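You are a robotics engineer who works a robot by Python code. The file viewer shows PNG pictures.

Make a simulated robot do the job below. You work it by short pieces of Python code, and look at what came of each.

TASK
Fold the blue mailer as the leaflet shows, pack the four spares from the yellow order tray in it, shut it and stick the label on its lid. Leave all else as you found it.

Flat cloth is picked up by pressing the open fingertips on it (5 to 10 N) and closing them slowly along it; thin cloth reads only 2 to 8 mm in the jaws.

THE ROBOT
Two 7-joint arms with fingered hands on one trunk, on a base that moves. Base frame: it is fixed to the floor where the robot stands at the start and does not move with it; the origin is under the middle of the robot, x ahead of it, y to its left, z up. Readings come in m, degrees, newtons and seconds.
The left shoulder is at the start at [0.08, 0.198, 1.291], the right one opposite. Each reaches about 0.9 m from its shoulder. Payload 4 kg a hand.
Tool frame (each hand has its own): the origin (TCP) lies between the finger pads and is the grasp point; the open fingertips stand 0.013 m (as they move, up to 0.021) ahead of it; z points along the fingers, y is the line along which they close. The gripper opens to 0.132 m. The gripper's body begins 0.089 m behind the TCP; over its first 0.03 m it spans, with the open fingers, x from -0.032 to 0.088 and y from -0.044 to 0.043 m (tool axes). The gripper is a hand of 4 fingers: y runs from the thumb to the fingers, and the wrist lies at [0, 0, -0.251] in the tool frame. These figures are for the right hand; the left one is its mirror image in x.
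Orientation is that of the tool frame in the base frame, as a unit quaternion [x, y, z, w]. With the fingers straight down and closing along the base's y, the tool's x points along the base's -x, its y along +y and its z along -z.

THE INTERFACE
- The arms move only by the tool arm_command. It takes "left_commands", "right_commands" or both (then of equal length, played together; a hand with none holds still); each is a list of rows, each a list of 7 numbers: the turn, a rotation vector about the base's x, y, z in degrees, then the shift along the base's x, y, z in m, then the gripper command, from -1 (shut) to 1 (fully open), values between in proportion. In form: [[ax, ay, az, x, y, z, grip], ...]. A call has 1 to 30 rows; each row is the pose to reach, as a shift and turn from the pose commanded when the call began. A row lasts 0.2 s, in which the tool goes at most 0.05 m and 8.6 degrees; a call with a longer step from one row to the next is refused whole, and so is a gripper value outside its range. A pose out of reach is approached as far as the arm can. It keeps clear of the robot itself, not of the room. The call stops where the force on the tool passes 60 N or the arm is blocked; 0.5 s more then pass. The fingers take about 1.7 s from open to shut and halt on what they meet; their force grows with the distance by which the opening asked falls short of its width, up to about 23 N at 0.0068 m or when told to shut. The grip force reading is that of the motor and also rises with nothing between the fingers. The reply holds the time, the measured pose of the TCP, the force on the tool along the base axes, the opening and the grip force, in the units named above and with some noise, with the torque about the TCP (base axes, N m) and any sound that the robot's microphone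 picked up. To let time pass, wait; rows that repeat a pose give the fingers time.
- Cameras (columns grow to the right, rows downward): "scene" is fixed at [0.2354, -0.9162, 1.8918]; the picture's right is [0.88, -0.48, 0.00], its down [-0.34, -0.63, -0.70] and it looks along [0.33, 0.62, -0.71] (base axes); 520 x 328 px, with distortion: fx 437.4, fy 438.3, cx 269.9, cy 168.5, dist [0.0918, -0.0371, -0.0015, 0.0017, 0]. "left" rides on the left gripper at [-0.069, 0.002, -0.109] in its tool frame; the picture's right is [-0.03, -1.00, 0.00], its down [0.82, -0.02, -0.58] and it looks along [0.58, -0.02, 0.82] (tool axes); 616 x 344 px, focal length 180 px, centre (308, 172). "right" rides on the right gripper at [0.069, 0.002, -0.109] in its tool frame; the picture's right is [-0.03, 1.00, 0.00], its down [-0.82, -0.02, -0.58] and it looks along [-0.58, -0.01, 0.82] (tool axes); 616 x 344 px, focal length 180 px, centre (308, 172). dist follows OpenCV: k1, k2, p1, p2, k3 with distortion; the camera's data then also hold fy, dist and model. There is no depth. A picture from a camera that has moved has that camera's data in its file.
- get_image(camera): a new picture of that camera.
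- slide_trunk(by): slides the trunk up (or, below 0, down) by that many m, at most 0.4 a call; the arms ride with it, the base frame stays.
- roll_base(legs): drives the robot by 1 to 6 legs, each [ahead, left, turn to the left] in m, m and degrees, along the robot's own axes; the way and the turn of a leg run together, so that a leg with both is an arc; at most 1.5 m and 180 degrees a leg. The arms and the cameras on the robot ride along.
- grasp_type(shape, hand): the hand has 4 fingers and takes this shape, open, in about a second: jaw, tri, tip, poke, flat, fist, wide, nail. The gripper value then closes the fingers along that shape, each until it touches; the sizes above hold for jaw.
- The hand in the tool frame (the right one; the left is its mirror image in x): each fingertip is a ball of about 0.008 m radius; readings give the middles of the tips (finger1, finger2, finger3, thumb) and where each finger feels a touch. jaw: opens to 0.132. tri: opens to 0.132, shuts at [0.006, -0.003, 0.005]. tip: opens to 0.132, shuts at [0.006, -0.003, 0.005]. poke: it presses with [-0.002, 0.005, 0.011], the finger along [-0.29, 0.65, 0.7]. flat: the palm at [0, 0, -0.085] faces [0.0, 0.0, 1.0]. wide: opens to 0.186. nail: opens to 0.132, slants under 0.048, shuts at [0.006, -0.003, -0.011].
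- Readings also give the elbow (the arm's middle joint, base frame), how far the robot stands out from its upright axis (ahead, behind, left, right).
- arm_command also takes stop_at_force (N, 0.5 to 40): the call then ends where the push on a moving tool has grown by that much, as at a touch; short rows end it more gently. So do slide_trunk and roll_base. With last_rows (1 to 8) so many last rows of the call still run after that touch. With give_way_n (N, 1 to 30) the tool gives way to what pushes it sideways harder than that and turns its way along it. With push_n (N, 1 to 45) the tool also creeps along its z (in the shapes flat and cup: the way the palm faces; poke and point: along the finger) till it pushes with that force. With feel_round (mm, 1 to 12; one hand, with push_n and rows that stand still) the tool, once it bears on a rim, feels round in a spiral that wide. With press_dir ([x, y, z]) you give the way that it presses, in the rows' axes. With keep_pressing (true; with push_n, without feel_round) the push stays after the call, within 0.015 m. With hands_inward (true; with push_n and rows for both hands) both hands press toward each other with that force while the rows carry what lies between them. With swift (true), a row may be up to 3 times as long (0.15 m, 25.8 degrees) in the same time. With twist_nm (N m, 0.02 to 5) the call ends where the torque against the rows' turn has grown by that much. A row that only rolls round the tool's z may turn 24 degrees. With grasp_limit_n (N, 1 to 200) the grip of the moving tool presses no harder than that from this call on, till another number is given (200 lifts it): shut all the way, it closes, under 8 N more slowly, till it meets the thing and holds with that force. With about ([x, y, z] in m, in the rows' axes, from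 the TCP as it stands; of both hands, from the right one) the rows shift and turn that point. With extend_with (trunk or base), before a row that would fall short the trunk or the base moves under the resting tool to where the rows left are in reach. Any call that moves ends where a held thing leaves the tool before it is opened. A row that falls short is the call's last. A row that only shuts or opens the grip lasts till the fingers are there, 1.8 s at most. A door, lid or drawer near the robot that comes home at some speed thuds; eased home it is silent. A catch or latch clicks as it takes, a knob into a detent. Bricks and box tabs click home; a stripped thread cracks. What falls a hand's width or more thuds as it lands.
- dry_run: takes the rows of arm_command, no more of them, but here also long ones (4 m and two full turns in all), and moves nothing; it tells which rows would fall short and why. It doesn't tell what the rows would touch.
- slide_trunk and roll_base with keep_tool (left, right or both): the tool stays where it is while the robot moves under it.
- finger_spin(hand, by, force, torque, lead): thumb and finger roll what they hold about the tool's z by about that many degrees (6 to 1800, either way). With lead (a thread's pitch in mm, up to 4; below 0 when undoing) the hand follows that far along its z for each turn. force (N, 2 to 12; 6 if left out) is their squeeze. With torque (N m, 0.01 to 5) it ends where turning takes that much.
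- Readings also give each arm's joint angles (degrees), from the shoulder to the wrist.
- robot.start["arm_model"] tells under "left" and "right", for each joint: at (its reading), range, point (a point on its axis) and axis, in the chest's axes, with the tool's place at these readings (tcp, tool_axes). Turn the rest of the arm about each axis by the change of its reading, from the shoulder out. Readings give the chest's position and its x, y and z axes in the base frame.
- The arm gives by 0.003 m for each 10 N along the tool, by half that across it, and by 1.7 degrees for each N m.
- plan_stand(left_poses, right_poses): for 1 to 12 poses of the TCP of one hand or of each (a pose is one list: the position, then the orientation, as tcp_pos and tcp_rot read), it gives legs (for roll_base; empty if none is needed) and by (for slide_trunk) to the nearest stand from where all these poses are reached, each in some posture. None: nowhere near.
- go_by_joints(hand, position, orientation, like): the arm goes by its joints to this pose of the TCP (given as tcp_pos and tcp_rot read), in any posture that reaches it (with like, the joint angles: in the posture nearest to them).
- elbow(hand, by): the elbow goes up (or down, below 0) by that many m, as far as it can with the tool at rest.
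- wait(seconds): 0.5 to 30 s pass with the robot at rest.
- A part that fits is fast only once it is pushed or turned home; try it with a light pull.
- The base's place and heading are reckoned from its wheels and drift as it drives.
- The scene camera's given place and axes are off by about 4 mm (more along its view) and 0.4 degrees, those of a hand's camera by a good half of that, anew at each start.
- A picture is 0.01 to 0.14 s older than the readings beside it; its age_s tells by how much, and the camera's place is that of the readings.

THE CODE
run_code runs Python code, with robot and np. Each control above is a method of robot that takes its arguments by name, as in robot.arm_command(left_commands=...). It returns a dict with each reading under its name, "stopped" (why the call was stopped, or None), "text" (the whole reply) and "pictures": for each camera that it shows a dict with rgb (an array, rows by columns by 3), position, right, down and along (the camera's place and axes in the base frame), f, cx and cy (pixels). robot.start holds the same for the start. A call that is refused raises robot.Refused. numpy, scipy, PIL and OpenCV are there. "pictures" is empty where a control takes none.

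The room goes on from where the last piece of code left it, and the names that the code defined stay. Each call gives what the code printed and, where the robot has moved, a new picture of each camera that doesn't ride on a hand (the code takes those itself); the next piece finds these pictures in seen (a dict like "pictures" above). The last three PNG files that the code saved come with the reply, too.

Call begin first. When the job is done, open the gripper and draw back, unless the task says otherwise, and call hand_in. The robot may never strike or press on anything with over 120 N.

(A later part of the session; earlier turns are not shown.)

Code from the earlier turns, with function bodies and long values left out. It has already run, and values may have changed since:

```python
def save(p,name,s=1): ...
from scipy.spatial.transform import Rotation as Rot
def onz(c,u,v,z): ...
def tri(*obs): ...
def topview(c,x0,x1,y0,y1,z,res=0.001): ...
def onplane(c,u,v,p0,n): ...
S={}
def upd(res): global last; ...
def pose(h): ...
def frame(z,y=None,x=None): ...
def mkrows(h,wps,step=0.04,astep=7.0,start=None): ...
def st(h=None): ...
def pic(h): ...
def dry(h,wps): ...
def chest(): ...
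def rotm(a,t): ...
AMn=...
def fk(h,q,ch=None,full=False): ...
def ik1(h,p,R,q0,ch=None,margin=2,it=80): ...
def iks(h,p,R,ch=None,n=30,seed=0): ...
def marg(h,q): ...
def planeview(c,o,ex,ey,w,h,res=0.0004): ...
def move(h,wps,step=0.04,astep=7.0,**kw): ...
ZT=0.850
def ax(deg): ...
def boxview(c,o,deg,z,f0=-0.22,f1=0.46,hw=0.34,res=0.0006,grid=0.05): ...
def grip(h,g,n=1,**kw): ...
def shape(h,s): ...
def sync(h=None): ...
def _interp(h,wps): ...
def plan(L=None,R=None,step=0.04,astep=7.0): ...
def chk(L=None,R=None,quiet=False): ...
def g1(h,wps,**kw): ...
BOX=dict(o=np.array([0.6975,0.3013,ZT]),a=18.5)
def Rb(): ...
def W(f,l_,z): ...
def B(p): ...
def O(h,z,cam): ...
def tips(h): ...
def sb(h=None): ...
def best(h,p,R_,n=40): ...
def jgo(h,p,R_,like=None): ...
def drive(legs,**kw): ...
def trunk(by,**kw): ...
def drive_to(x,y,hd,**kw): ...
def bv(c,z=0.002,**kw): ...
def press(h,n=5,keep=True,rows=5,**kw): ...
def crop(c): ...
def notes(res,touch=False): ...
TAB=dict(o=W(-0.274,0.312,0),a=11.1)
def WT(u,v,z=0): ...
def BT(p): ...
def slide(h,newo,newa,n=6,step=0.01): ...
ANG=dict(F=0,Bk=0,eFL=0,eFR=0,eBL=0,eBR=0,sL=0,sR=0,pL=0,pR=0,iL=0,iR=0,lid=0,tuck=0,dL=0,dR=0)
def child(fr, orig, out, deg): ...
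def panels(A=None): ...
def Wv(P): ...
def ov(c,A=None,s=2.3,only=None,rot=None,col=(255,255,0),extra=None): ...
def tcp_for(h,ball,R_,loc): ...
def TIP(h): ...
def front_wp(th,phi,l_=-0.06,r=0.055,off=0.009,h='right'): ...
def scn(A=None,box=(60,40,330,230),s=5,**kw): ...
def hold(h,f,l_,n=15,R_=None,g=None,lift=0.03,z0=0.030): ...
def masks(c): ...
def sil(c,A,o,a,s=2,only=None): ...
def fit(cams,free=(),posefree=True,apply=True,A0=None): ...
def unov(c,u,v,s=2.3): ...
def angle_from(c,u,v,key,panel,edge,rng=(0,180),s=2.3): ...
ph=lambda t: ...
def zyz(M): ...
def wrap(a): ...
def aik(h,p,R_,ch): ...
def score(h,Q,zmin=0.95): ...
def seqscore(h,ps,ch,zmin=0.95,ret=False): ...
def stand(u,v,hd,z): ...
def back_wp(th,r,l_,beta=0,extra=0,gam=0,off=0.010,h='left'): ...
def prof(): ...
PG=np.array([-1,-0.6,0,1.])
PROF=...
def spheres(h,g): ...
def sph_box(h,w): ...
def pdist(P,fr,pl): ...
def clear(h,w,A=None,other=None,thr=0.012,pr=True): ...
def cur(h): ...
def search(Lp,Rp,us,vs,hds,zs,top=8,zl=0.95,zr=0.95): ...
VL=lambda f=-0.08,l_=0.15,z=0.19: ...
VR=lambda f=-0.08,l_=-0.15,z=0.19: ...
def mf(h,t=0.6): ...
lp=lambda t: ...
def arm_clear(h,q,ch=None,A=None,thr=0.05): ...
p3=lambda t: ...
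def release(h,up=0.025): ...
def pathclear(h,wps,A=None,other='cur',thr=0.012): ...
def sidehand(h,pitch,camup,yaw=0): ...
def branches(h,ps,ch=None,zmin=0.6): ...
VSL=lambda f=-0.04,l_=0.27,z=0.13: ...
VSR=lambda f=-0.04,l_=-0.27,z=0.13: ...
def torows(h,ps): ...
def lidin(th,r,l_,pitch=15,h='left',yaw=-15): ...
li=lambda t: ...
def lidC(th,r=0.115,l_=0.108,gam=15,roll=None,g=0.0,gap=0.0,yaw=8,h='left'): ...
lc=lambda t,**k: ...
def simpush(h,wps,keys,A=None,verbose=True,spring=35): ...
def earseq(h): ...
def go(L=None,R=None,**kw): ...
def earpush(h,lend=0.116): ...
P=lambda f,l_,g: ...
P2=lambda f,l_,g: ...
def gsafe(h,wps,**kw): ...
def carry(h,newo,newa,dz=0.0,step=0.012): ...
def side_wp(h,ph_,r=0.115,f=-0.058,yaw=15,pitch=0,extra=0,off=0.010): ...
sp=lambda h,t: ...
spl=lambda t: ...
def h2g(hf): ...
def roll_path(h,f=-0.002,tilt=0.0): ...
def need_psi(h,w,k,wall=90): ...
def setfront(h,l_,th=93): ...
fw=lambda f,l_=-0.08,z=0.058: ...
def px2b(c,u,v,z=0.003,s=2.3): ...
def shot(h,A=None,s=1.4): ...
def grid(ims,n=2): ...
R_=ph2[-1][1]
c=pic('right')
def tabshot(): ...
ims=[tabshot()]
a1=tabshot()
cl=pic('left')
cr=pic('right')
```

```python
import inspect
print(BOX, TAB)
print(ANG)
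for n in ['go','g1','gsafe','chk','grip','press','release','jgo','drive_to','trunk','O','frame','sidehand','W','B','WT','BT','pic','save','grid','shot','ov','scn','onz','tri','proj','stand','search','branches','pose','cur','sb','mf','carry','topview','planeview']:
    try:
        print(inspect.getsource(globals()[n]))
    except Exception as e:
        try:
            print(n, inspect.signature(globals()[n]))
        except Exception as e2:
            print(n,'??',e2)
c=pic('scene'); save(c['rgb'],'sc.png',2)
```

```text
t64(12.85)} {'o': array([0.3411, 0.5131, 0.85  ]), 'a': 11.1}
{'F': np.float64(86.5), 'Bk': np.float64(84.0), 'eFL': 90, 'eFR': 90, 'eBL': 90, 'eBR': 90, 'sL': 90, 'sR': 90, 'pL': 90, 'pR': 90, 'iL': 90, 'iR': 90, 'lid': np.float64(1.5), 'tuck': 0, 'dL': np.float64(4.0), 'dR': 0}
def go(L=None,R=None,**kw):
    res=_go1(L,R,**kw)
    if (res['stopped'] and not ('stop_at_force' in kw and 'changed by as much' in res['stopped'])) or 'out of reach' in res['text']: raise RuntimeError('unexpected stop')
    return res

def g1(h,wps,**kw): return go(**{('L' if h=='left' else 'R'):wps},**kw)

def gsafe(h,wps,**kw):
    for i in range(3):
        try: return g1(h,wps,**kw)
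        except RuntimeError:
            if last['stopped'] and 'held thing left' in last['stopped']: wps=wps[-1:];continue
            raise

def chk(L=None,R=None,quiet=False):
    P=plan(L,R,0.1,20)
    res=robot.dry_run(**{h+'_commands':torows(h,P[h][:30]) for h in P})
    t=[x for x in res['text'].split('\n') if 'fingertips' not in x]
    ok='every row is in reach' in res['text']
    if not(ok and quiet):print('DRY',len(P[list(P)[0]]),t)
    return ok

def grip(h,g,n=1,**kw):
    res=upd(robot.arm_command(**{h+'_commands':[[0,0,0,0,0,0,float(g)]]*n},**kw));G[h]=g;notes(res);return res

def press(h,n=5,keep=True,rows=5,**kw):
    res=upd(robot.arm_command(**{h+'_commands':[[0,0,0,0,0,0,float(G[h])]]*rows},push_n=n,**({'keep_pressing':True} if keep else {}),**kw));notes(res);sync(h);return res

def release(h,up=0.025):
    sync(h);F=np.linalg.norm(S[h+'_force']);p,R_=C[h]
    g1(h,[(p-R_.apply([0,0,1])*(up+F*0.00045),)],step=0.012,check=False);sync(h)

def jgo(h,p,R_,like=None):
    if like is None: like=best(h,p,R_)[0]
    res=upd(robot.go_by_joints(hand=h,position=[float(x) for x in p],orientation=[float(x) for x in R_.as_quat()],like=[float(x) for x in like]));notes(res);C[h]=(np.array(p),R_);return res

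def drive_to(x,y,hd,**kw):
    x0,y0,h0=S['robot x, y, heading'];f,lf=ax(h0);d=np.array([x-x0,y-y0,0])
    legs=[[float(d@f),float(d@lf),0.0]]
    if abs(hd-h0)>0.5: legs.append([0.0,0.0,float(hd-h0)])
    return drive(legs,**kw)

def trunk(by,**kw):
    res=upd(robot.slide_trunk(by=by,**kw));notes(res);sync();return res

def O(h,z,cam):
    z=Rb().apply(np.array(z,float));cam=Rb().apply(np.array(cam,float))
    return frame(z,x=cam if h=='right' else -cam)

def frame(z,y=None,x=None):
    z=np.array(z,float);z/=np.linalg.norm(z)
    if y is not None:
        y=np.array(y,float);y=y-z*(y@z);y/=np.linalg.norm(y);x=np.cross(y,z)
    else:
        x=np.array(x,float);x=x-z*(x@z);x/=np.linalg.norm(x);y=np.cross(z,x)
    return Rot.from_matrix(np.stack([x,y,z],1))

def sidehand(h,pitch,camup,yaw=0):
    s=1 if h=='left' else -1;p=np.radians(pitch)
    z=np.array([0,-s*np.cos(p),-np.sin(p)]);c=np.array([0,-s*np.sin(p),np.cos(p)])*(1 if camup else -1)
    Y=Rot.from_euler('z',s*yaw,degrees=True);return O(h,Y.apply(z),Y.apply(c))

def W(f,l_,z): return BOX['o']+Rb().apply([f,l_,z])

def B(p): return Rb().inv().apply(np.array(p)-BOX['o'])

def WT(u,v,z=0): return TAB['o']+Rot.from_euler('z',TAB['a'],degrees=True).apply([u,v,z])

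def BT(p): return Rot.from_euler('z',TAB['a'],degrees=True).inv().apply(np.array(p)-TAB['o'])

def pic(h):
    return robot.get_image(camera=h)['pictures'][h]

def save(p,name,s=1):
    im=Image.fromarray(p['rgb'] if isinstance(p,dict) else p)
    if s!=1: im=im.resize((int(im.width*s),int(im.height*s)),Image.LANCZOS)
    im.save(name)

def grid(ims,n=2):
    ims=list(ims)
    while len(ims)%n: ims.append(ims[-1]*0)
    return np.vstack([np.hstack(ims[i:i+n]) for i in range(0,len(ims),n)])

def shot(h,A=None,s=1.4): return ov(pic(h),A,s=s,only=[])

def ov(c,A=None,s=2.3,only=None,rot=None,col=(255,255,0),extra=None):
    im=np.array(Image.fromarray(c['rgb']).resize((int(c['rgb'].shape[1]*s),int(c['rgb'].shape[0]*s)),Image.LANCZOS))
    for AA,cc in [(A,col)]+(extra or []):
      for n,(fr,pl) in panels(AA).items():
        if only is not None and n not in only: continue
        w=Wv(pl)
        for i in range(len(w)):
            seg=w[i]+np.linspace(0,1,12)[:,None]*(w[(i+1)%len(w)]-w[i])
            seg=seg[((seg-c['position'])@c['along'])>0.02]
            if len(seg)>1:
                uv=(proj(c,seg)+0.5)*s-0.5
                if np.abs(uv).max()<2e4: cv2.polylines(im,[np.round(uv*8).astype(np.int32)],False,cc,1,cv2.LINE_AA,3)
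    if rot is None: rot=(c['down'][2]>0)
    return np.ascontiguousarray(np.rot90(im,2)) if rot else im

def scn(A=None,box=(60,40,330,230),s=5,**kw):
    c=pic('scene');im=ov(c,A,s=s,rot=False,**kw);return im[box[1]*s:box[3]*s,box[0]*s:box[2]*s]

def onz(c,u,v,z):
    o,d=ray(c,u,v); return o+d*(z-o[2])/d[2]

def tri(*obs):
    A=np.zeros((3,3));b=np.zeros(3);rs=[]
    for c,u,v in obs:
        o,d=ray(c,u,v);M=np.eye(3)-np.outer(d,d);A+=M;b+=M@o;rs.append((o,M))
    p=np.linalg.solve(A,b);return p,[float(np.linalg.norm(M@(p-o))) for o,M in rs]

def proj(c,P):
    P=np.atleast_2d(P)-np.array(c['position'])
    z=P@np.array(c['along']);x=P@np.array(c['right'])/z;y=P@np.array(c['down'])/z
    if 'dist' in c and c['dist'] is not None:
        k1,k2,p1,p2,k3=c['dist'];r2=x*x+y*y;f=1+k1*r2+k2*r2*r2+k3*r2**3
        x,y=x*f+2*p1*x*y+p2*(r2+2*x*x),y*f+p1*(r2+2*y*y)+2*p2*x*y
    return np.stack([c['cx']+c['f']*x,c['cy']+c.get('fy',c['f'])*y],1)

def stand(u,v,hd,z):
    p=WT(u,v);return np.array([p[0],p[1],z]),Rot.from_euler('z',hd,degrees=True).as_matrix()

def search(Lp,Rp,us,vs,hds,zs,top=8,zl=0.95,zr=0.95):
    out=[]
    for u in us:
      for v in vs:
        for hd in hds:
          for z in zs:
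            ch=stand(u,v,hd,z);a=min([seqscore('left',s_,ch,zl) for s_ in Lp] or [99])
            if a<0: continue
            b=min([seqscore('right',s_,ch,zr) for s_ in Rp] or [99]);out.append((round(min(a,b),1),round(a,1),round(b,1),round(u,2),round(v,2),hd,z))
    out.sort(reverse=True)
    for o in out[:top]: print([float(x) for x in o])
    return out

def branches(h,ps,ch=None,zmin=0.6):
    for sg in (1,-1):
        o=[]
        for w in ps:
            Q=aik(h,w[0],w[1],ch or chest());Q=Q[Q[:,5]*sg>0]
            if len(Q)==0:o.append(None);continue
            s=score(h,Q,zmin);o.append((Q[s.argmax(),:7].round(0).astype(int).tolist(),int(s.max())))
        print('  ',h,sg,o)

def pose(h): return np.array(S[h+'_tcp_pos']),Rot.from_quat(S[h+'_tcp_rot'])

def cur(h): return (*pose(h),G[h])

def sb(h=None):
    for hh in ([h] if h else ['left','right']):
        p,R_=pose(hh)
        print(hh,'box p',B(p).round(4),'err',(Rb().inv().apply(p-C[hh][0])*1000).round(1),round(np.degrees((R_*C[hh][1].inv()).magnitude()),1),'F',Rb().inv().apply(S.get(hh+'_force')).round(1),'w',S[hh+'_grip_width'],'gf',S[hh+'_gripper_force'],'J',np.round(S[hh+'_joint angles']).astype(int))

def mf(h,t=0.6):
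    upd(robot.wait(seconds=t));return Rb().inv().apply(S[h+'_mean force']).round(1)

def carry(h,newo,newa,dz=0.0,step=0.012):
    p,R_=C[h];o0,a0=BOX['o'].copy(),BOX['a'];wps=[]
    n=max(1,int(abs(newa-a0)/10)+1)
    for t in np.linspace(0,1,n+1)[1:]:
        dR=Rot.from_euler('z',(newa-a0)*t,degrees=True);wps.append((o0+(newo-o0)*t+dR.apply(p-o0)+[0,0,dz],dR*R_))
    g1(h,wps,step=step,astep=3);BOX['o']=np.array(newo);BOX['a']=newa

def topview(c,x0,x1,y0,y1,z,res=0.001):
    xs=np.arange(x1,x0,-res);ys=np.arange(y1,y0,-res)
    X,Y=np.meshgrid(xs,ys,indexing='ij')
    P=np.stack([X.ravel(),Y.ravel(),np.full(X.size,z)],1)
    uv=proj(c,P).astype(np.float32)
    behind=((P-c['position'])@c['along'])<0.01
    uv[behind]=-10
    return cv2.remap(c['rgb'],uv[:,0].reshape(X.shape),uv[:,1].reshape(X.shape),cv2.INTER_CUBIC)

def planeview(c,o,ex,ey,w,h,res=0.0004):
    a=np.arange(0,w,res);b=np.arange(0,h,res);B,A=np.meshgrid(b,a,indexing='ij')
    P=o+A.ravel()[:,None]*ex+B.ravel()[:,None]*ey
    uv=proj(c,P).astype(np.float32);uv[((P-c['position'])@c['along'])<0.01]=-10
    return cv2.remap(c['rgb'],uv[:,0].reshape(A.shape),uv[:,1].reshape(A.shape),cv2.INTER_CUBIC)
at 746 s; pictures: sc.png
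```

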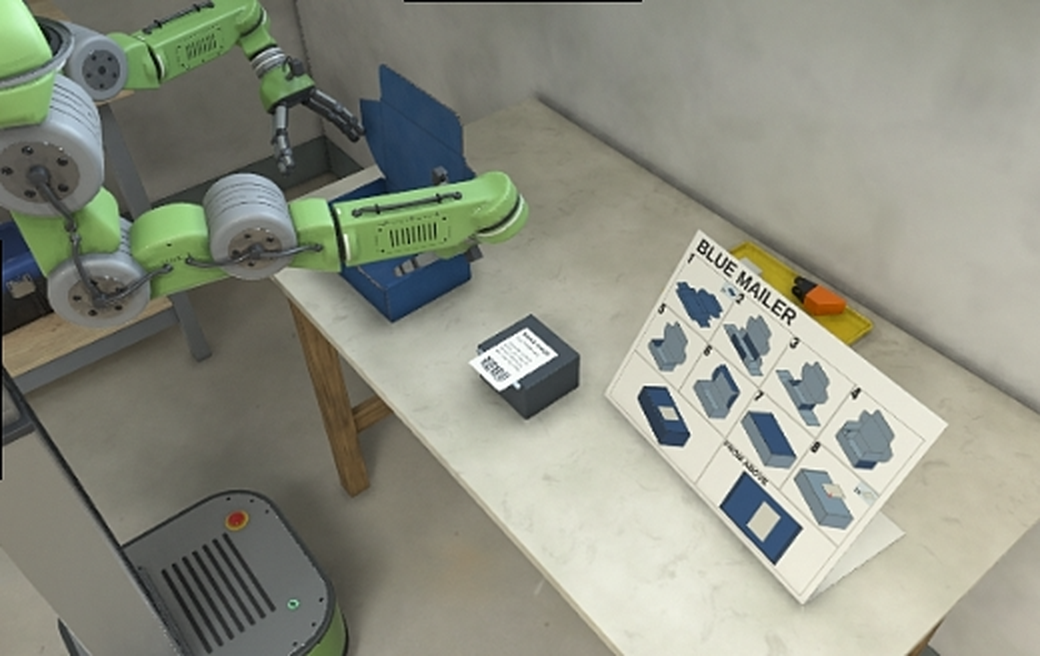

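```python
print(AMn['left']['rng'],AMn['right']['rng'])
print(S['chest position'],S['trunk travel left (down, up)'],S['stands out'],S['robot x, y, heading'])
sb()
```

```text
[[-107.  107.]
 [ -66.  124.]
 [ -26.   95.]
 [   2.  147.]
 [-164.  164.]
 [-164.  164.]
 [-172.  172.]] [[-107.  107.]
 [ -66.  124.]
 [ -26.   95.]
 [   2.  147.]
 [-164.  164.]
 [-164.  164.]
 [-172.  172.]]
[0.0434, 0.1716, 1.3935] [-0.802, 0.038] [0.626, 0.275, 0.4, 0.403] [0.035, 0.1725, 10.9]
left box p [-0.0059  0.1663  0.1596] err [-0.9 -1.2 -0.4] 0.5 F [ 0.  -0.3 -0.5] w 0.1316 gf 0.1 J [  19   -6   90    3   84 -119   29]
right box p [-0.0087 -0.1743  0.159 ] err [ 0.4 -1.9 -1. ] 0.3 F [-0.6  1.2  0.3] w 0.1321 gf 0.2 J [  19   -1   84    4   85 -121   29]
at 746 s; pictures: none, as the robot has not moved
```

```python
drive([[-0.25,0,0]])
sb()
c=pic('scene');save(c,'sc.png',2)
for p in [(0.755,-0.174,0.85),(0.795,-0.592,0.85),(0.903,-0.160,1.107),(0.945,-0.577,1.103),(1.18,0.02,0.87),(1.22,-0.26,0.87)]: print(BT(p).round(3))
print(fk('right',S['right_joint angles'],None,True)[2].round(3))
```

```text
base [-0.1993, 0.1291, 10.9]
left box p [-0.2543  0.1755  0.1601] err [0. 0. 0.] 0.0 F [ 0.8  1.1 -0.4] w 0.1316 gf 0.0 J [  19   -6   90    3   84 -119   29]
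right box p [-0.2591 -0.1651  0.1595] err [0. 0. 0.] 0.0 F [0.2 0.2 1.4] w 0.1321 gf 0.1 J [  19   -1   84    4   85 -121   29]
[ 0.274 -0.754  0.   ]
[ 0.233 -1.172  0.   ]
[ 0.422 -0.769  0.257]
[ 0.383 -1.186  0.253]
[ 0.728 -0.645  0.02 ]
[ 0.714 -0.928  0.02 ]
[[-0.09  -0.054  1.493]
 [-0.09  -0.054  1.393]
 [-0.093 -0.053  1.226]
 [ 0.076 -0.077  1.241]
 [ 0.171 -0.09   1.2  ]
 [ 0.376 -0.119  1.188]
 [ 0.37  -0.069  1.139]]
at 748 s; pictures: scene, sc.png
```

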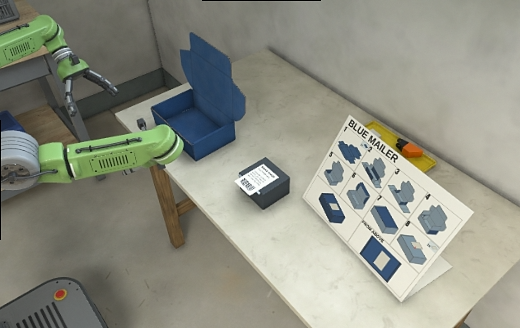

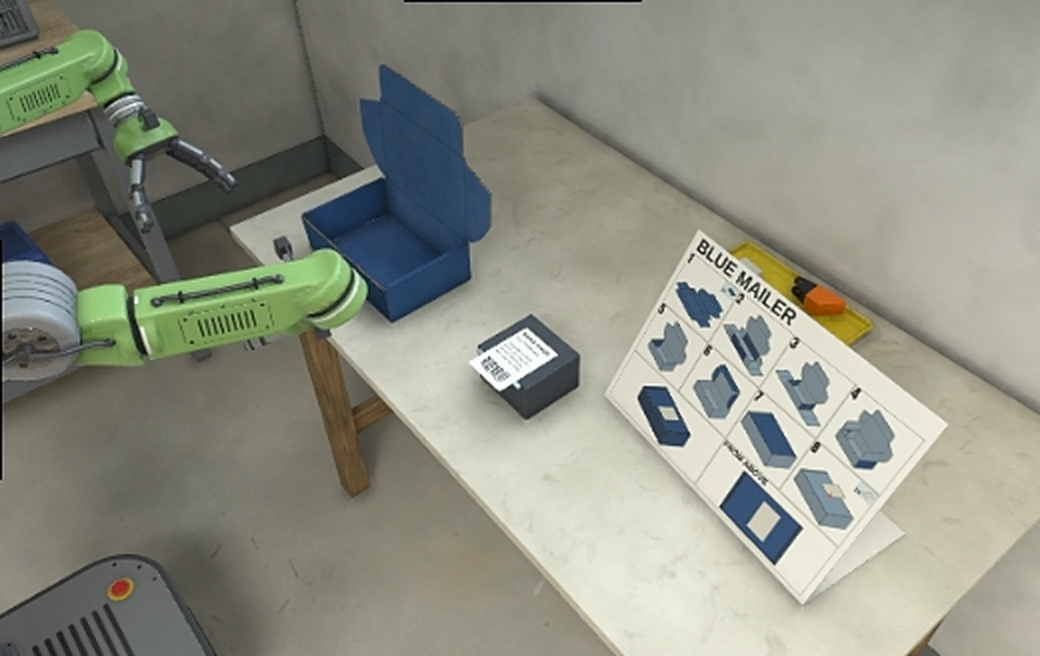

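```python
for z in (0.2,0.25,0.3,0.35):
    a=onz(c,236/2,520/2,z);b=onz(c,121/2,588/2,z);m=onz(c,125/2,545/2,z)
    Rr=Rot.from_euler('z',-10.9,degrees=True)
    print(z,np.linalg.norm(a-b).round(3),Rr.apply(a-[0.035,0.1725,0]).round(3),Rr.apply(m-[0.035,0.1725,0]).round(3))
def OT(h,z,cam):
    Rt=Rot.from_euler('z',TAB['a'],degrees=True);z=Rt.apply(np.array(z,float));cam=Rt.apply(np.array(cam,float))
    return frame(z,x=cam if h=='right' else -cam)
def tilt(h,t,az=0,spin=0):
    # fingers lean forward by t deg from straight down, toward azimuth az (table axes); camera on top(forward) side for spin 0
    t=np.radians(t);Y=Rot.from_euler('z',az,degrees=True)
    z=Y.apply([np.sin(t),0,-np.cos(t)]);cm=Y.apply([np.cos(t),0,np.sin(t)])
    return OT(h,z,cm)*Rot.from_euler('z',spin,degrees=True)
for h in ('right','left'):
  for t in (0,20):
    print(h,t)
    ps=[[(WT(0.65,v,z),tilt(h,t,0,sp)) for z in (0.03,0.15)] for v in (-0.70,-0.85) for sp in (0,)]
    o=search(ps if h=='left' else [],ps if h=='right' else [],[-0.2,-0.15,-0.1],[-0.4,-0.5,-0.6,-0.7,-0.8,-0.9],[-30,-10,11,30,50],[1.25,1.33,1.42],top=4,zl=1.1,zr=1.1)
```

```text
0.2 0.253 [0.161 0.166 0.2  ] [-0.047  0.26   0.2  ]
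0.25 0.245 [0.156 0.128 0.25 ] [-0.046  0.22   0.25 ]
0.3 0.238 [0.151 0.091 0.3  ] [-0.045  0.179  0.3  ]
0.35 0.23 [0.146 0.053 0.35 ] [-0.044  0.139  0.35 ]
right 0
[16.7, 99.0, 16.7, -0.1, -0.7, 50.0, 1.42]
[15.6, 99.0, 15.6, -0.1, -0.6, 50.0, 1.33]
[15.6, 99.0, 15.6, -0.1, -0.7, 50.0, 1.33]
[15.6, 99.0, 15.6, -0.1, -0.8, 50.0, 1.33]
right 20
[22.8, 99.0, 22.8, -0.15, -0.7, 50.0, 1.42]
[22.6, 99.0, 22.6, -0.1, -0.6, 30.0, 1.42]
[22.5, 99.0, 22.5, -0.1, -0.5, 50.0, 1.42]
[22.5, 99.0, 22.5, -0.1, -0.7, 30.0, 1.42]
left 0
[20.0, 20.0, 99.0, -0.1, -0.9, -30.0, 1.42]
[15.6, 15.6, 99.0, -0.1, -0.8, -30.0, 1.33]
[15.6, 15.6, 99.0, -0.1, -0.9, -30.0, 1.33]
[13.6, 13.6, 99.0, -0.1, -0.7, -30.0, 1.33]
left 20
[22.5, 22.5, 99.0, -0.1, -0.7, -30.0, 1.42]
[22.5, 22.5, 99.0, -0.1, -0.9, -10.0, 1.42]
[22.5, 22.5, 99.0, -0.15, -0.8, -30.0, 1.42]
[22.5, 22.5, 99.0, -0.15, -0.9, -30.0, 1.42]
at 748 s; pictures: none, as the robot has not moved
```

```python
LF=np.array([[0.274,-0.754,0],[0.233,-1.172,0],[0.383,-1.186,0.253],[0.422,-0.769,0.257]])
def leafpts():
    a=np.linspace(0,1,40)[:,None,None];b=np.linspace(0,1,30)[None,:,None]
    return ((LF[0]+(LF[1]-LF[0])*a)*(1-b)+(LF[3]+(LF[2]-LF[3])*a)*b).reshape(-1,3)
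LFP=leafpts()
from scipy.spatial import cKDTree
LFT=cKDTree(LFP)
def armpts(h,q,ch):
    p,R_,pts,axs=fk(h,q,ch,True)
    P=np.vstack([pts[i]+np.linspace(0,1,8)[:,None]*(pts[j]-pts[i]) for i,j in ((2,3),(3,4),(4,5),(5,6))]);r_=np.r_[[0.07]*8,[0.065]*8,[0.045]*8,[0.045]*8]
    return P,r_
def envclear(h,w,q=None,ch=None):
    sp=spheres(h,w[2]);P=w[0]+w[1].apply(sp[:,:3]);r_=sp[:,3];out={}
    T=BT(P);out['h-leaf']=(LFT.query(T)[0]-r_).min();out['h-wall']=(0.75-T[:,0]-r_).min();out['h-tab']=(T[:,2]-r_).min()
    if q is not None:
        P,r_=armpts(h,q,ch);T=BT(P);out['a-leaf']=(LFT.query(T)[0]-r_).min();out['a-wall']=(0.75-T[:,0]-r_).min()
    return {k:round(float(v)*1000) for k,v in out.items()}
def allq(h,w,ch=None,sg=-1,zmin=0.9):
    Q=aik(h,w[0],w[1],ch or chest());Q=Q[Q[:,5]*sg>0]
    if len(Q)==0: return None
    s=score(h,Q,zmin);return Q[s.argmax(),:7],s.max(),Q[s>0,:7]
ch=stand(-0.14,-0.62,40,1.42)
for nm,w in [('look',(WT(0.62,-0.75,0.17),tilt('right',30),1)),('p1',(WT(0.65,-0.70,0.02),tilt('right',15),0)),('p2',(WT(0.65,-0.85,0.02),tilt('right',15),0)),('p3',(WT(0.65,-0.85,0.02),tilt('right',15,0,90),0)),('box',(WT(0.18,-0.276,0.02),tilt('right',0,90),0)),('box',(WT(0.18,-0.276,0.02),tilt('right',0,0),0)),('boxup',(WT(0.18,-0.276,0.16),tilt('right',0,90),0)),('mid',(WT(0.35,-0.6,0.2),tilt('right',10,30),0))]:
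    r=allq('right',w,ch)
    print(nm,None if r is None else (r[0].round(),round(r[1]),len(r[2]),envclear('right',w,r[0],ch)))
```

```text
look (array([ 28.,   8.,  40.,  62.,  29., -96., 120.]), 52, 14, {'h-leaf': 92, 'h-wall': 103, 'h-tab': 148, 'a-leaf': 55, 'a-wall': 176})
p1 (array([ 23.,  49.,   2.,  23.,  18., -69., 115.]), 17, 7, {'h-leaf': 122, 'h-wall': 40, 'h-tab': 2, 'a-leaf': 23, 'a-wall': 102})
p2 (array([ 38.,  57.,  -3.,  14.,  20., -62.,  96.]), 12, 3, {'h-leaf': 115, 'h-wall': 40, 'h-tab': 2, 'a-leaf': 22, 'a-wall': 102})
p3 (array([  38.,   56.,   -4.,   18.,   21.,  -65., -173.]), -1, 0, {'h-leaf': 115, 'h-wall': 42, 'h-tab': -4, 'a-leaf': 16, 'a-wall': 102})
box (array([ -43.,   20.,   25.,   43.,   34., -107.,  106.]), 40, 10, {'h-leaf': 453, 'h-wall': 503, 'h-tab': 7, 'a-leaf': 307, 'a-wall': 525})
box (array([ -43.,   29.,    1.,   62.,   37., -112., -161.]), 11, 9, {'h-leaf': 422, 'h-wall': 478, 'h-tab': 7, 'a-leaf': 297, 'a-wall': 525})
boxup (array([ -43.,   11.,   56.,   37.,   48., -131.,  120.]), 33, 13, {'h-leaf': 472, 'h-wall': 503, 'h-tab': 147, 'a-leaf': 327, 'a-wall': 525})
mid (array([   4.,  -36.,   75.,   81.,   57., -142.,  141.]), 20, 9, {'h-leaf': 103, 'h-wall': 326, 'h-tab': 183, 'a-leaf': 175, 'a-wall': 382})
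at 748 s; pictures: none, as the robot has not moved
```

```python
def rel(w,ch):
    # pose w valid at chest ch -> same arm posture at the present chest
    cp,cR=chest();d=Rot.from_matrix(cR@ch[1].T);return (cp+d.apply(w[0]-ch[0]),d*w[1])+tuple(w[2:])
trunk(0.025)
ch=stand(-0.14,-0.62,40,S['chest position'][2])
wR=(WT(0.48,-0.62,0.35),tilt('right',45,5))
wL=(WT(-0.03,-0.10,0.34),tilt('left',55,-20))
for h,w in (('right',wR),('left',wL)):
    r=allq(h,w,ch);print(h,r[0].round(),r[1]);print(BT(rel(w,ch)[0]).round(3))
```

```text
right [   6.  -19.   63.   99.   29. -122.  143.] 28.767090385725396
[-0.064 -0.577  0.348]
left [  70.  -32.  124.    7.  135. -169.   71.] -29.497641042851484
[-0.255  0.126  0.339]
at 749 s; pictures: scene
```

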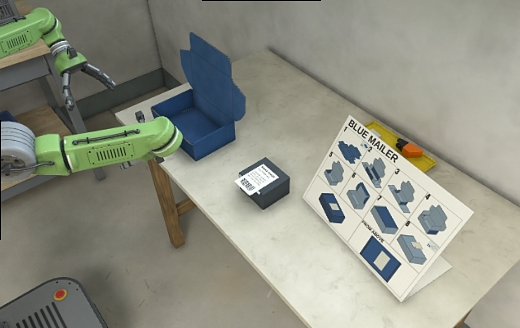

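```python
for p,t,az in [((0.0,0.05,0.25),40,-30),((0.03,0.0,0.25),40,0),((0.05,0.0,0.25),45,-10),((0.05,-0.05,0.28),45,20),((-0.05,0.05,0.25),30,0),((0.0,0.0,0.2),30,0)]:
    w=(WT(*p),tilt('left',t,az))
    for sg in (-1,1):
        r=allq('left',w,ch,sg);print(p,t,az,sg,None if r is None else (r[0].round(),round(r[1])))
```

```text
(0.0, 0.05, 0.25) 40 -30 -1 (array([  58.,   22.,   61.,   17.,  104., -154.,   50.]), 10)
(0.0, 0.05, 0.25) 40 -30 1 (array([ 58.,  22.,  61.,  17., 154., 154., 100.]), 10)
(0.03, 0.0, 0.25) 40 0 -1 (array([  56.,  -11.,   65.,   64.,   95., -139.,   75.]), 25)
(0.03, 0.0, 0.25) 40 0 1 (array([ 56.,   8.,  28.,  93., 159., 155., 144.]), 5)
(0.05, 0.0, 0.25) 45 -10 -1 (array([  56.,   -6.,   66.,   52.,  102., -139.,   66.]), 25)
(0.05, 0.0, 0.25) 45 -10 1 (array([ 56.,  24.,   3.,  99., 160., 162., 132.]), 2)
(0.05, -0.05, 0.28) 45 20 -1 (array([  52.,  -25.,   57.,   99.,   83., -126.,   91.]), 38)
(0.05, -0.05, 0.28) 45 20 1 (array([  52.,  -13.,   37.,  112.,  170.,  134., -178.]), -6)
(-0.05, 0.05, 0.25) 30 0 -1 (array([  62.,   -1.,   72.,   43.,   90., -145.,   69.]), 19)
(-0.05, 0.05, 0.25) 30 0 1 (array([ 62.,   0.,  67.,  49., 152., 149., 132.]), 12)
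(0.0, 0.0, 0.2) 30 0 -1 (array([  55.,  -12.,   64.,   62.,   84., -138.,   70.]), 26)
(0.0, 0.0, 0.2) 30 0 1 (array([ 55.,  -3.,  45.,  78., 152., 149., 140.]), 12)
at 749 s; pictures: none, as the robot has not moved
```

```python
wL=(WT(0.03,0.0,0.27),tilt('left',42,0))
for h,w in (('left',wL),('right',wR)):
    r=allq(h,w,ch);w2=rel(w,ch);print(BT(w2[0]).round(3));jgo(h,w2[0],w2[1],r[0])
sb()
```

```text
[-0.154  0.184  0.269]
[-0.067 -0.576  0.344]
left box p [-0.3213  0.4708  0.2674] err [ 0.4  1.  -1.2] 0.2 F [0.8 0.6 0.3] w 0.1316 gf 0.1 J [  57  -16   82   50   95 -136   73]
right box p [-0.2579 -0.2915  0.3454] err [0.4 0.7 1.3] 0.2 F [0.3 0.2 0.1] w 0.1321 gf 0.0 J [   6  -42   96   76   20 -105  137]
at 754 s; pictures: scene
```

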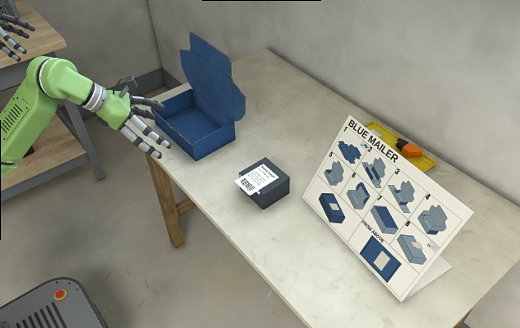

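```python
upd(robot.elbow(hand='right',by=-0.05));sb('right')
p=WT(-0.5,-0.62);drive_to(p[0],p[1],40)
p=WT(-0.24,-0.62);drive_to(p[0],p[1],40)
sb();print(BT(pose('right')[0]),BT(pose('left')[0]))
save(grid([shot('left'),shot('right')],1),'h.png')
```

```text
right box p [-0.2579 -0.2914  0.3454] err [0.4 0.8 1.3] 0.2 F [0.2 0.1 0.6] w 0.1321 gf 0.1 J [   6  -42   96   76   20 -105  137]
base [-0.0327, -0.1929, 40.1]
base [0.2203, -0.1371, 40.1]
left box p [-0.2442  0.2923  0.2684] err [0. 0. 0.] 0.0 F [-0.2 -0.2 -0.7] w 0.1316 gf 0.0 J [  57  -16   82   50   96 -136   73]
right box p [ 0.1847 -0.3389  0.3443] err [0. 0. 0.] 0.0 F [ 0.4 -0.7  0.3] w 0.1321 gf 0.1 J [   6  -42   96   76   20 -105  137]
[ 0.377  -0.609   0.3443] [-0.071   0.0088  0.2684]
at 761 s; pictures: scene, h.png
```

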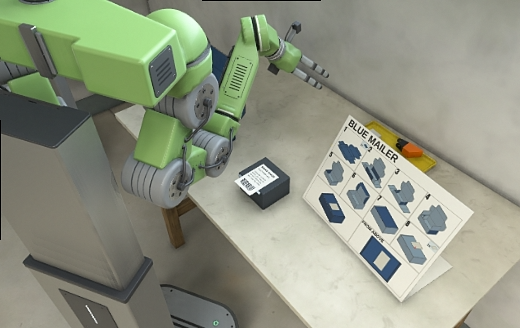

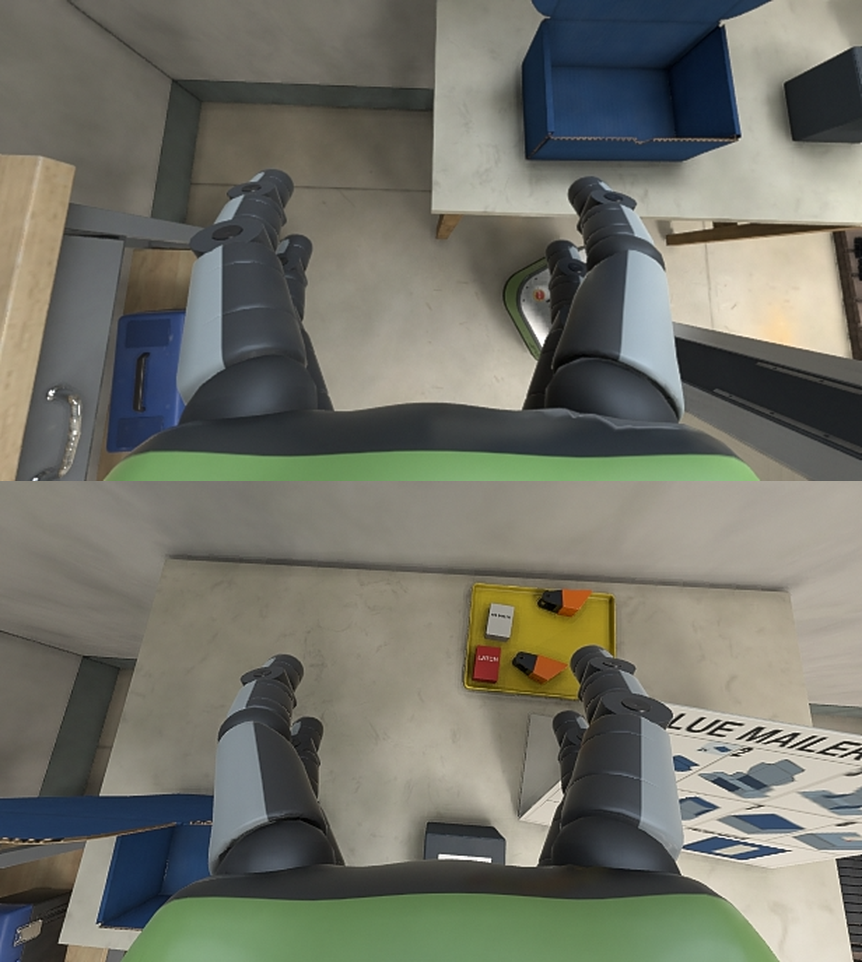

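```python
c0=pic('right')
w=(WT(0.60,-0.76,0.22),tilt('right',38,0),1)
r=allq('right',w);print(r[0].round(),r[1],envclear('right',w,r[0],chest()))
g1('right',[w]);sb('right')
c1=pic('right');save(c1,'a.png',2.2)
w=(WT(0.58,-0.62,0.17),tilt('right',35,-15),1)
g1('right',[w]);sb('right')
c2=pic('right');save(c2,'b.png',2.2)
```

```text
[ 31.  21.  40.  51.  27. -88. 114.] 49.36403767849016 {'h-leaf': 82, 'h-wall': 124, 'h-tab': 196, 'a-leaf': 80, 'a-wall': 217}
right box p [ 0.4042 -0.4956  0.2183] err [ 1.2  1.  -1.7] 0.2 F [-0.1 -0.3  0.1] w 0.1321 gf 0.0 J [ 31  16  59  30  23 -78 111]
right box p [ 0.3883 -0.3557  0.1686] err [ 1.   0.4 -1.4] 0.5 F [-0.1  1.2 -0.9] w 0.1321 gf 0.2 J [ 12  22  51  22   2 -78 148]
at 765 s; pictures: scene, a.png, b.png
```

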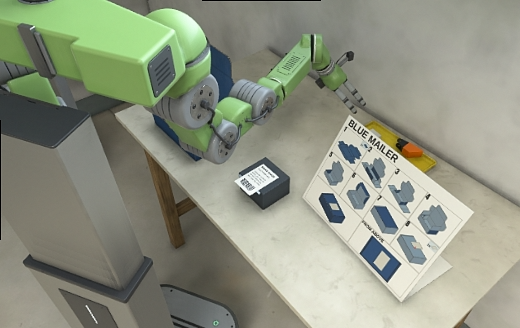

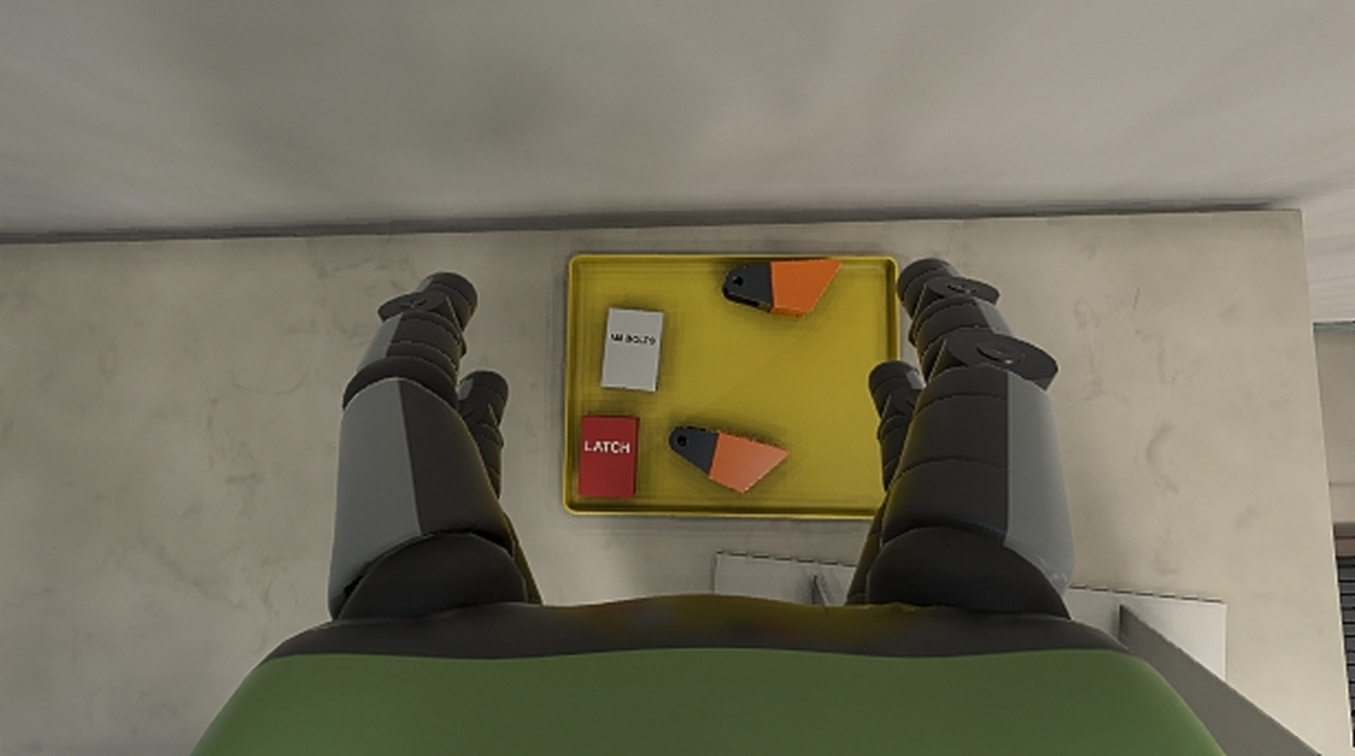

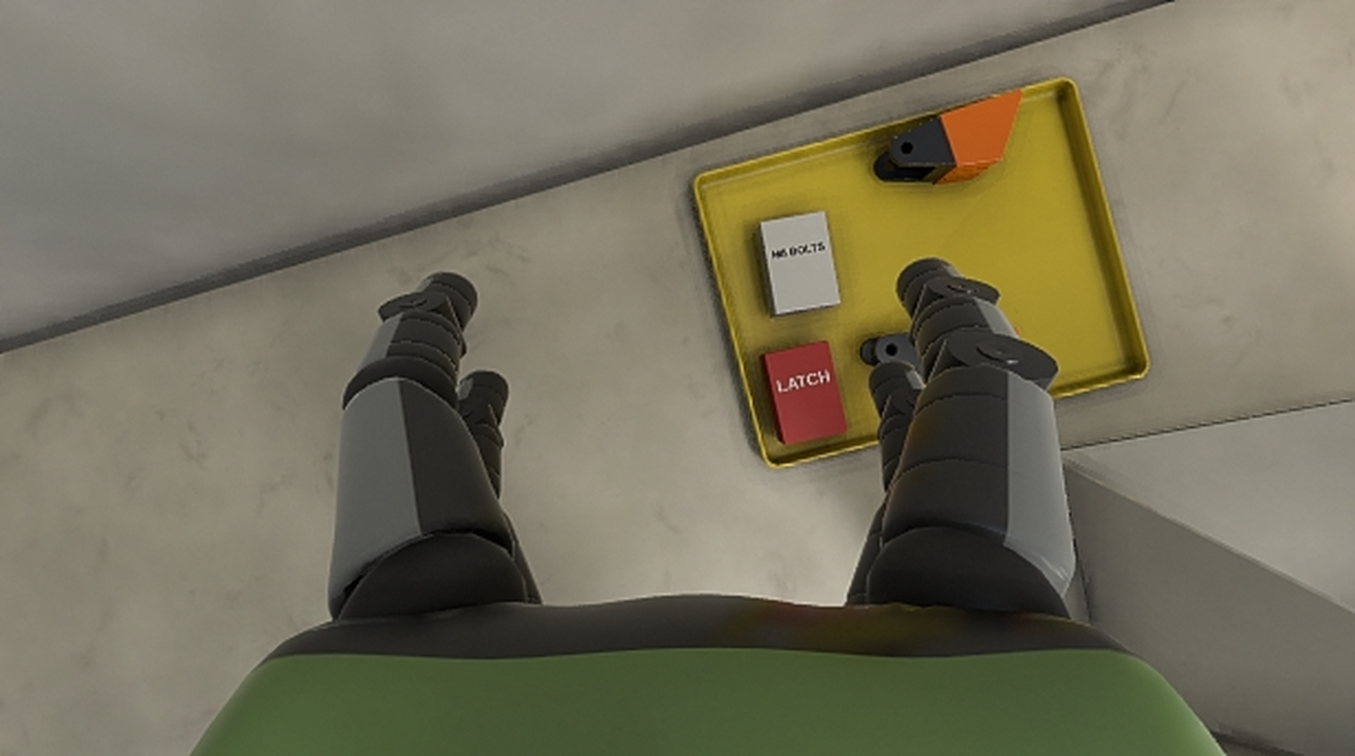

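```python
def T2(a,b,s=2.2,ca=None,cb=None):
    p,e=tri((ca or c1,(a[0]+.5)/s-.5,(a[1]+.5)/s-.5),(cb or c2,(b[0]+.5)/s-.5,(b[1]+.5)/s-.5));return BT(p).round(4),round(max(e)*1000,1)
pts={'w1':((608,308),(761,221)),'w2':((662,311),(824,211)),'w3':((656,390),(840,302)),'w4':((601,387),(776,314)),
'r1':((582,416),(765,353)),'r2':((636,418),(829,340)),'r3':((632,497),(847,432)),'r4':((579,496),(784,444)),
'fA hole':((738,282),(906,148)),'fA tip':((840,260),(1021,90)),'fA c':((805,315),(1003,158)),'fA b1':((771,262),(941,115)),'fA b2':((774,309),(955,166)),
'fB hole':((682,441),(891,349)),
't1':((570,256),(694,179)),'t2':((897,257),(1071,77)),'t4':((563,513),(767,467))}
for k,(a,b) in pts.items(): print(k,*T2(a,b))
print(arm_clear('right',S['right_joint angles'],thr=0.2))
save(grid([c1['rgb'][105:245,245:415],c2['rgb'][25:225,310:530][20:160,30:200]],2),'z.png',4.5)
```

```text
w1 [ 0.6627 -0.7     0.0282] 0.0
w2 [ 0.659  -0.7438  0.0253] 0.9
w3 [ 0.5955 -0.7376  0.0236] 0.0
w4 [ 0.5993 -0.693   0.0251] 0.5
r1 [ 0.5759 -0.6779  0.0271] 0.3
r2 [ 0.5729 -0.7215  0.0277] 0.4
r3 [ 0.5094 -0.717   0.0242] 0.7
r4 [ 0.5117 -0.6739  0.0226] 0.6
fA hole [ 0.681  -0.8054  0.0306] 0.2
fA tip [ 0.6957 -0.8865  0.033 ] 0.2
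fA c [ 0.6518 -0.8544  0.042 ] 1.2
fA b1 [ 0.6952 -0.8318  0.033 ] 0.5
fA b2 [ 0.6595 -0.8335  0.0301] 1.1
fB hole [ 0.555  -0.758   0.0312] 0.3
t1 [ 0.7095 -0.6663  0.0168] 1.0
t2 [ 0.7035 -0.942   0.0138] 0.4
t4 [ 0.4975 -0.659   0.0168] 1.3
{'dR': 186}
at 765 s; pictures: z.png
```

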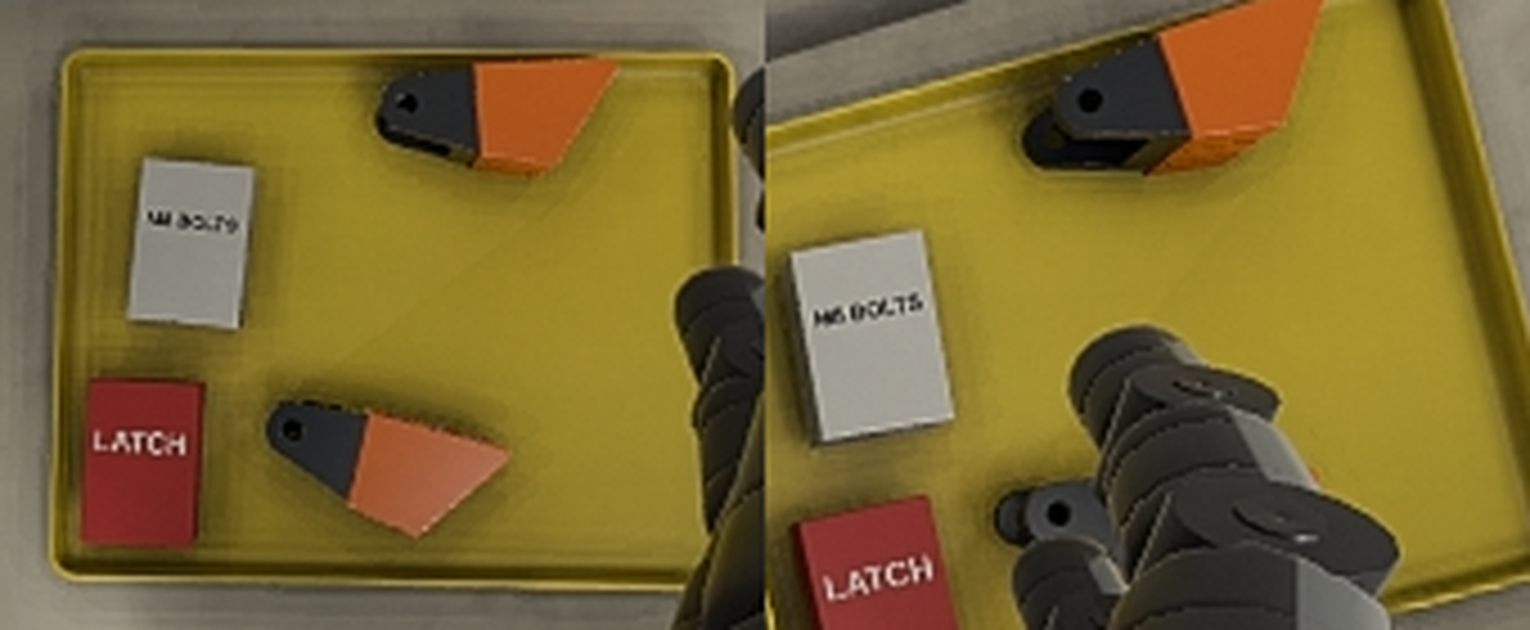

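```python
def P1(u,v,z,cc=None,s=2.2): return BT(onz(cc or c1,(u+.5)/s-.5,(v+.5)/s-.5,ZT+z)).round(4)
for k,(u,v) in {'B nose':(669,437),'B far b':(719,433),'B tip':(788,452),'B heel':(742,493),'B near b':(709,475),'B far0':(688,429),'B near0':(676,451),'A nose':(727,279),'A far b':(771,262),'A tip':(840,260),'A heel':(808,311),'A near b':(774,304)}.items(): print(k,P1(u,v,0.032))
print(PG,PROF.round(4))
for shp in ('tri','tip'):
    shape('right',shp)
    for g in (1,-0.2,-0.5):
        grip('right',g)
        p,R_=pose('right');ft=S['right_fingertips']
        ft=np.array(list(ft.values()) if isinstance(ft,dict) else ft)
        print(shp,g,S['right_grip_width'],R_.inv().apply(ft-p).round(4).tolist())
shape('right','jaw')
```

```text
B nose [ 0.5582 -0.7479  0.032 ]
B far b [ 0.5606 -0.7872  0.032 ]
B tip [ 0.5449 -0.8407  0.032 ]
B heel [ 0.5138 -0.804   0.032 ]
B near b [ 0.5281 -0.7786  0.032 ]
B far0 [ 0.5642 -0.7629  0.032 ]
B near0 [ 0.5471 -0.7532  0.032 ]
A nose [ 0.6831 -0.7965  0.032 ]
A far b [ 0.696 -0.832  0.032]
A tip [ 0.6962 -0.8869  0.032 ]
A heel [ 0.6558 -0.8601  0.032 ]
A near b [ 0.662  -0.8334  0.032 ]
[-1.  -0.6  0.   1. ] [[ 0.031 -0.093  0.038 -0.042  0.023 -0.009  0.005  0.005]
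 [ 0.031 -0.093  0.048 -0.044  0.035 -0.011  0.019  0.005]
 [ 0.031 -0.093  0.058 -0.05   0.054 -0.014  0.04   0.005]
 [ 0.031 -0.093  0.062 -0.052  0.073 -0.018  0.074  0.005]]
tri 1 0.1321 [[-1.4139, 0.0105, 0.2376], [-1.4442, 0.0131, 0.2172], [-1.4362, 0.16, 0.2234], [-1.4067, 0.1583, 0.2436]]
tri -0.2 0.0533 [[-1.4128, 0.0505, 0.2395], [-1.4415, 0.0534, 0.2185], [-1.4382, 0.1201, 0.2213], [-1.4096, 0.1192, 0.2429]]
tri -0.5 0.0341 [[-1.4118, 0.0604, 0.2407], [-1.4422, 0.0626, 0.2197], [-1.4388, 0.1098, 0.2209], [-1.4102, 0.1082, 0.2418]]
tip 1 0.1317 [[-1.4147, 0.0099, 0.238], [-1.4447, 0.0142, 0.2176], [-1.4358, 0.1606, 0.2234], [-1.4071, 0.158, 0.2438]]
tip -0.2 0.0507 [[-1.4128, 0.0515, 0.2399], [-1.4425, 0.0536, 0.2188], [-1.4388, 0.1197, 0.2213], [-1.4086, 0.118, 0.2426]]
tip -0.5 0.0319 [[-1.4124, 0.0611, 0.2397], [-1.4408, 0.0634, 0.22], [-1.4386, 0.1095, 0.2213], [-1.4095, 0.1066, 0.2418]]
at 776 s; pictures: scene
```

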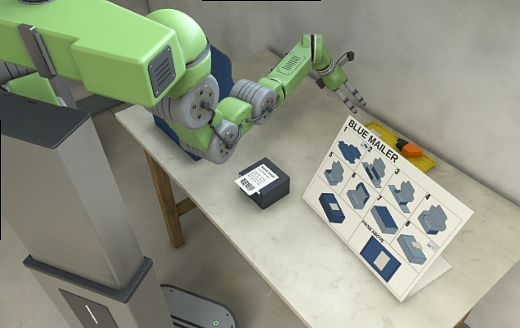

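```python
sc=seen['scene'];x0,y0,h0=S['robot x, y, heading'];Rr=Rot.from_euler('z',-h0,degrees=True)
for z in (0.8,0.9,1.0,1.05,1.1):
    print(z,[Rr.apply(onz(sc,u,v,z)-[x0,y0,0])[:2].round(3).tolist() for u,v in ((24,260),(126,301),(153,262))])
def hd_(h,az,tx=0,ty=0):
    # hand down, camera toward azimuth az; tx: lean about closing axis (fingers toward camera side), ty: lean about x (fingers toward az-90 side)
    Y=Rot.from_euler('z',az,degrees=True)
    z=Y.apply([np.tan(np.radians(tx)),-np.tan(np.radians(ty)),-1]);return OT(h,z,Y.apply([1,0,0]))
GB=(WT(0.543,-0.787,0.028),hd_('right',67,0,-4),-0.2)
GA=(WT(0.6785,-0.8367,0.026),hd_('right',83,0,10),-0.2)
GW=(WT(0.629,-0.7186,0.02),hd_('right',-6,10,0),0)
GR=(WT(0.5425,-0.6976,0.02),hd_('right',-4,8,0),0)
def evalst(ws,ch,h='right'):
    o=[]
    for w in ws:
        Q=aik(h,w[0],w[1],ch);Q=Q[Q[:,5]<0]
        if len(Q)==0: return None
        s=score(h,Q,0.9)
        if s.max()<3: return None
        o.append((round(s.max()),min(envclear(h,w,q,ch)['a-leaf'] for q in Q[s>-1,:7])))
    return o
for nm,w in (('B',GB),('A',GA),('W',GW),('R',GR)):
    res=[]
    for u in (-0.24,-0.2,-0.16,-0.13):
        for v in (-0.45,-0.52,-0.6,-0.7):
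            for hd in (30,40,50):
                for z in (1.3,1.36,1.42):
                    o=evalst([w],stand(u,v,hd,z))
                    if o: res.append((o[0][1],o[0][0],u,v,hd,z))
    res.sort(reverse=True);print(nm,len(res),envclear('right',w));print(res[:7])
```

```text
0.8 [[-0.086, 0.304], [-0.092, -0.038], [0.036, -0.039]]
0.9 [[-0.123, 0.221], [-0.129, -0.09], [-0.012, -0.091]]
1.0 [[-0.16, 0.137], [-0.165, -0.142], [-0.06, -0.143]]
1.05 [[-0.179, 0.096], [-0.183, -0.168], [-0.084, -0.169]]
1.1 [[-0.197, 0.054], [-0.202, -0.194], [-0.108, -0.195]]
B 80 {'h-leaf': 85, 'h-wall': 136, 'h-tab': 12}
[(12, 16, -0.16, -0.52, 40, 1.42), (11, 26, -0.13, -0.45, 50, 1.42), (11, 16, -0.2, -0.7, 50, 1.42), (9, 23, -0.13, -0.45, 40, 1.42), (3, 22, -0.13, -0.52, 30, 1.42), (2, 24, -0.16, -0.52, 50, 1.42), (1, 17, -0.2, -0.52, 50, 1.36)]
A 10 {'h-leaf': 164, 'h-wall': 15, 'h-tab': 7}
[(-2, 13, -0.13, -0.7, 40, 1.36), (-10, 3, -0.16, -0.6, 50, 1.3), (-24, 21, -0.13, -0.6, 50, 1.36), (-34, 18, -0.13, -0.52, 50, 1.3), (-38, 26, -0.13, -0.7, 50, 1.36), (-50, 24, -0.13, -0.6, 40, 1.3), (-50, 21, -0.16, -0.7, 50, 1.3)]
W 58 {'h-leaf': 118, 'h-wall': 48, 'h-tab': 3}
[(62, 24, -0.13, -0.45, 50, 1.42), (57, 18, -0.13, -0.45, 40, 1.42), (57, 6, -0.2, -0.45, 50, 1.3), (55, 24, -0.16, -0.45, 50, 1.36), (52, 32, -0.13, -0.45, 50, 1.36), (50, 15, -0.16, -0.45, 40, 1.36), (50, 15, -0.16, -0.52, 50, 1.42)]
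R 127 {'h-leaf': 59, 'h-wall': 131, 'h-tab': 4}
[(52, 46, -0.13, -0.45, 50, 1.42), (51, 51, -0.13, -0.45, 50, 1.36), (51, 42, -0.13, -0.45, 50, 1.3), (51, 39, -0.16, -0.45, 50, 1.42), (51, 30, -0.2, -0.45, 50, 1.42), (50, 47, -0.16, -0.45, 50, 1.36), (50, 43, -0.16, -0.45, 50, 1.3)]
at 776 s; pictures: none, as the robot has not moved
```

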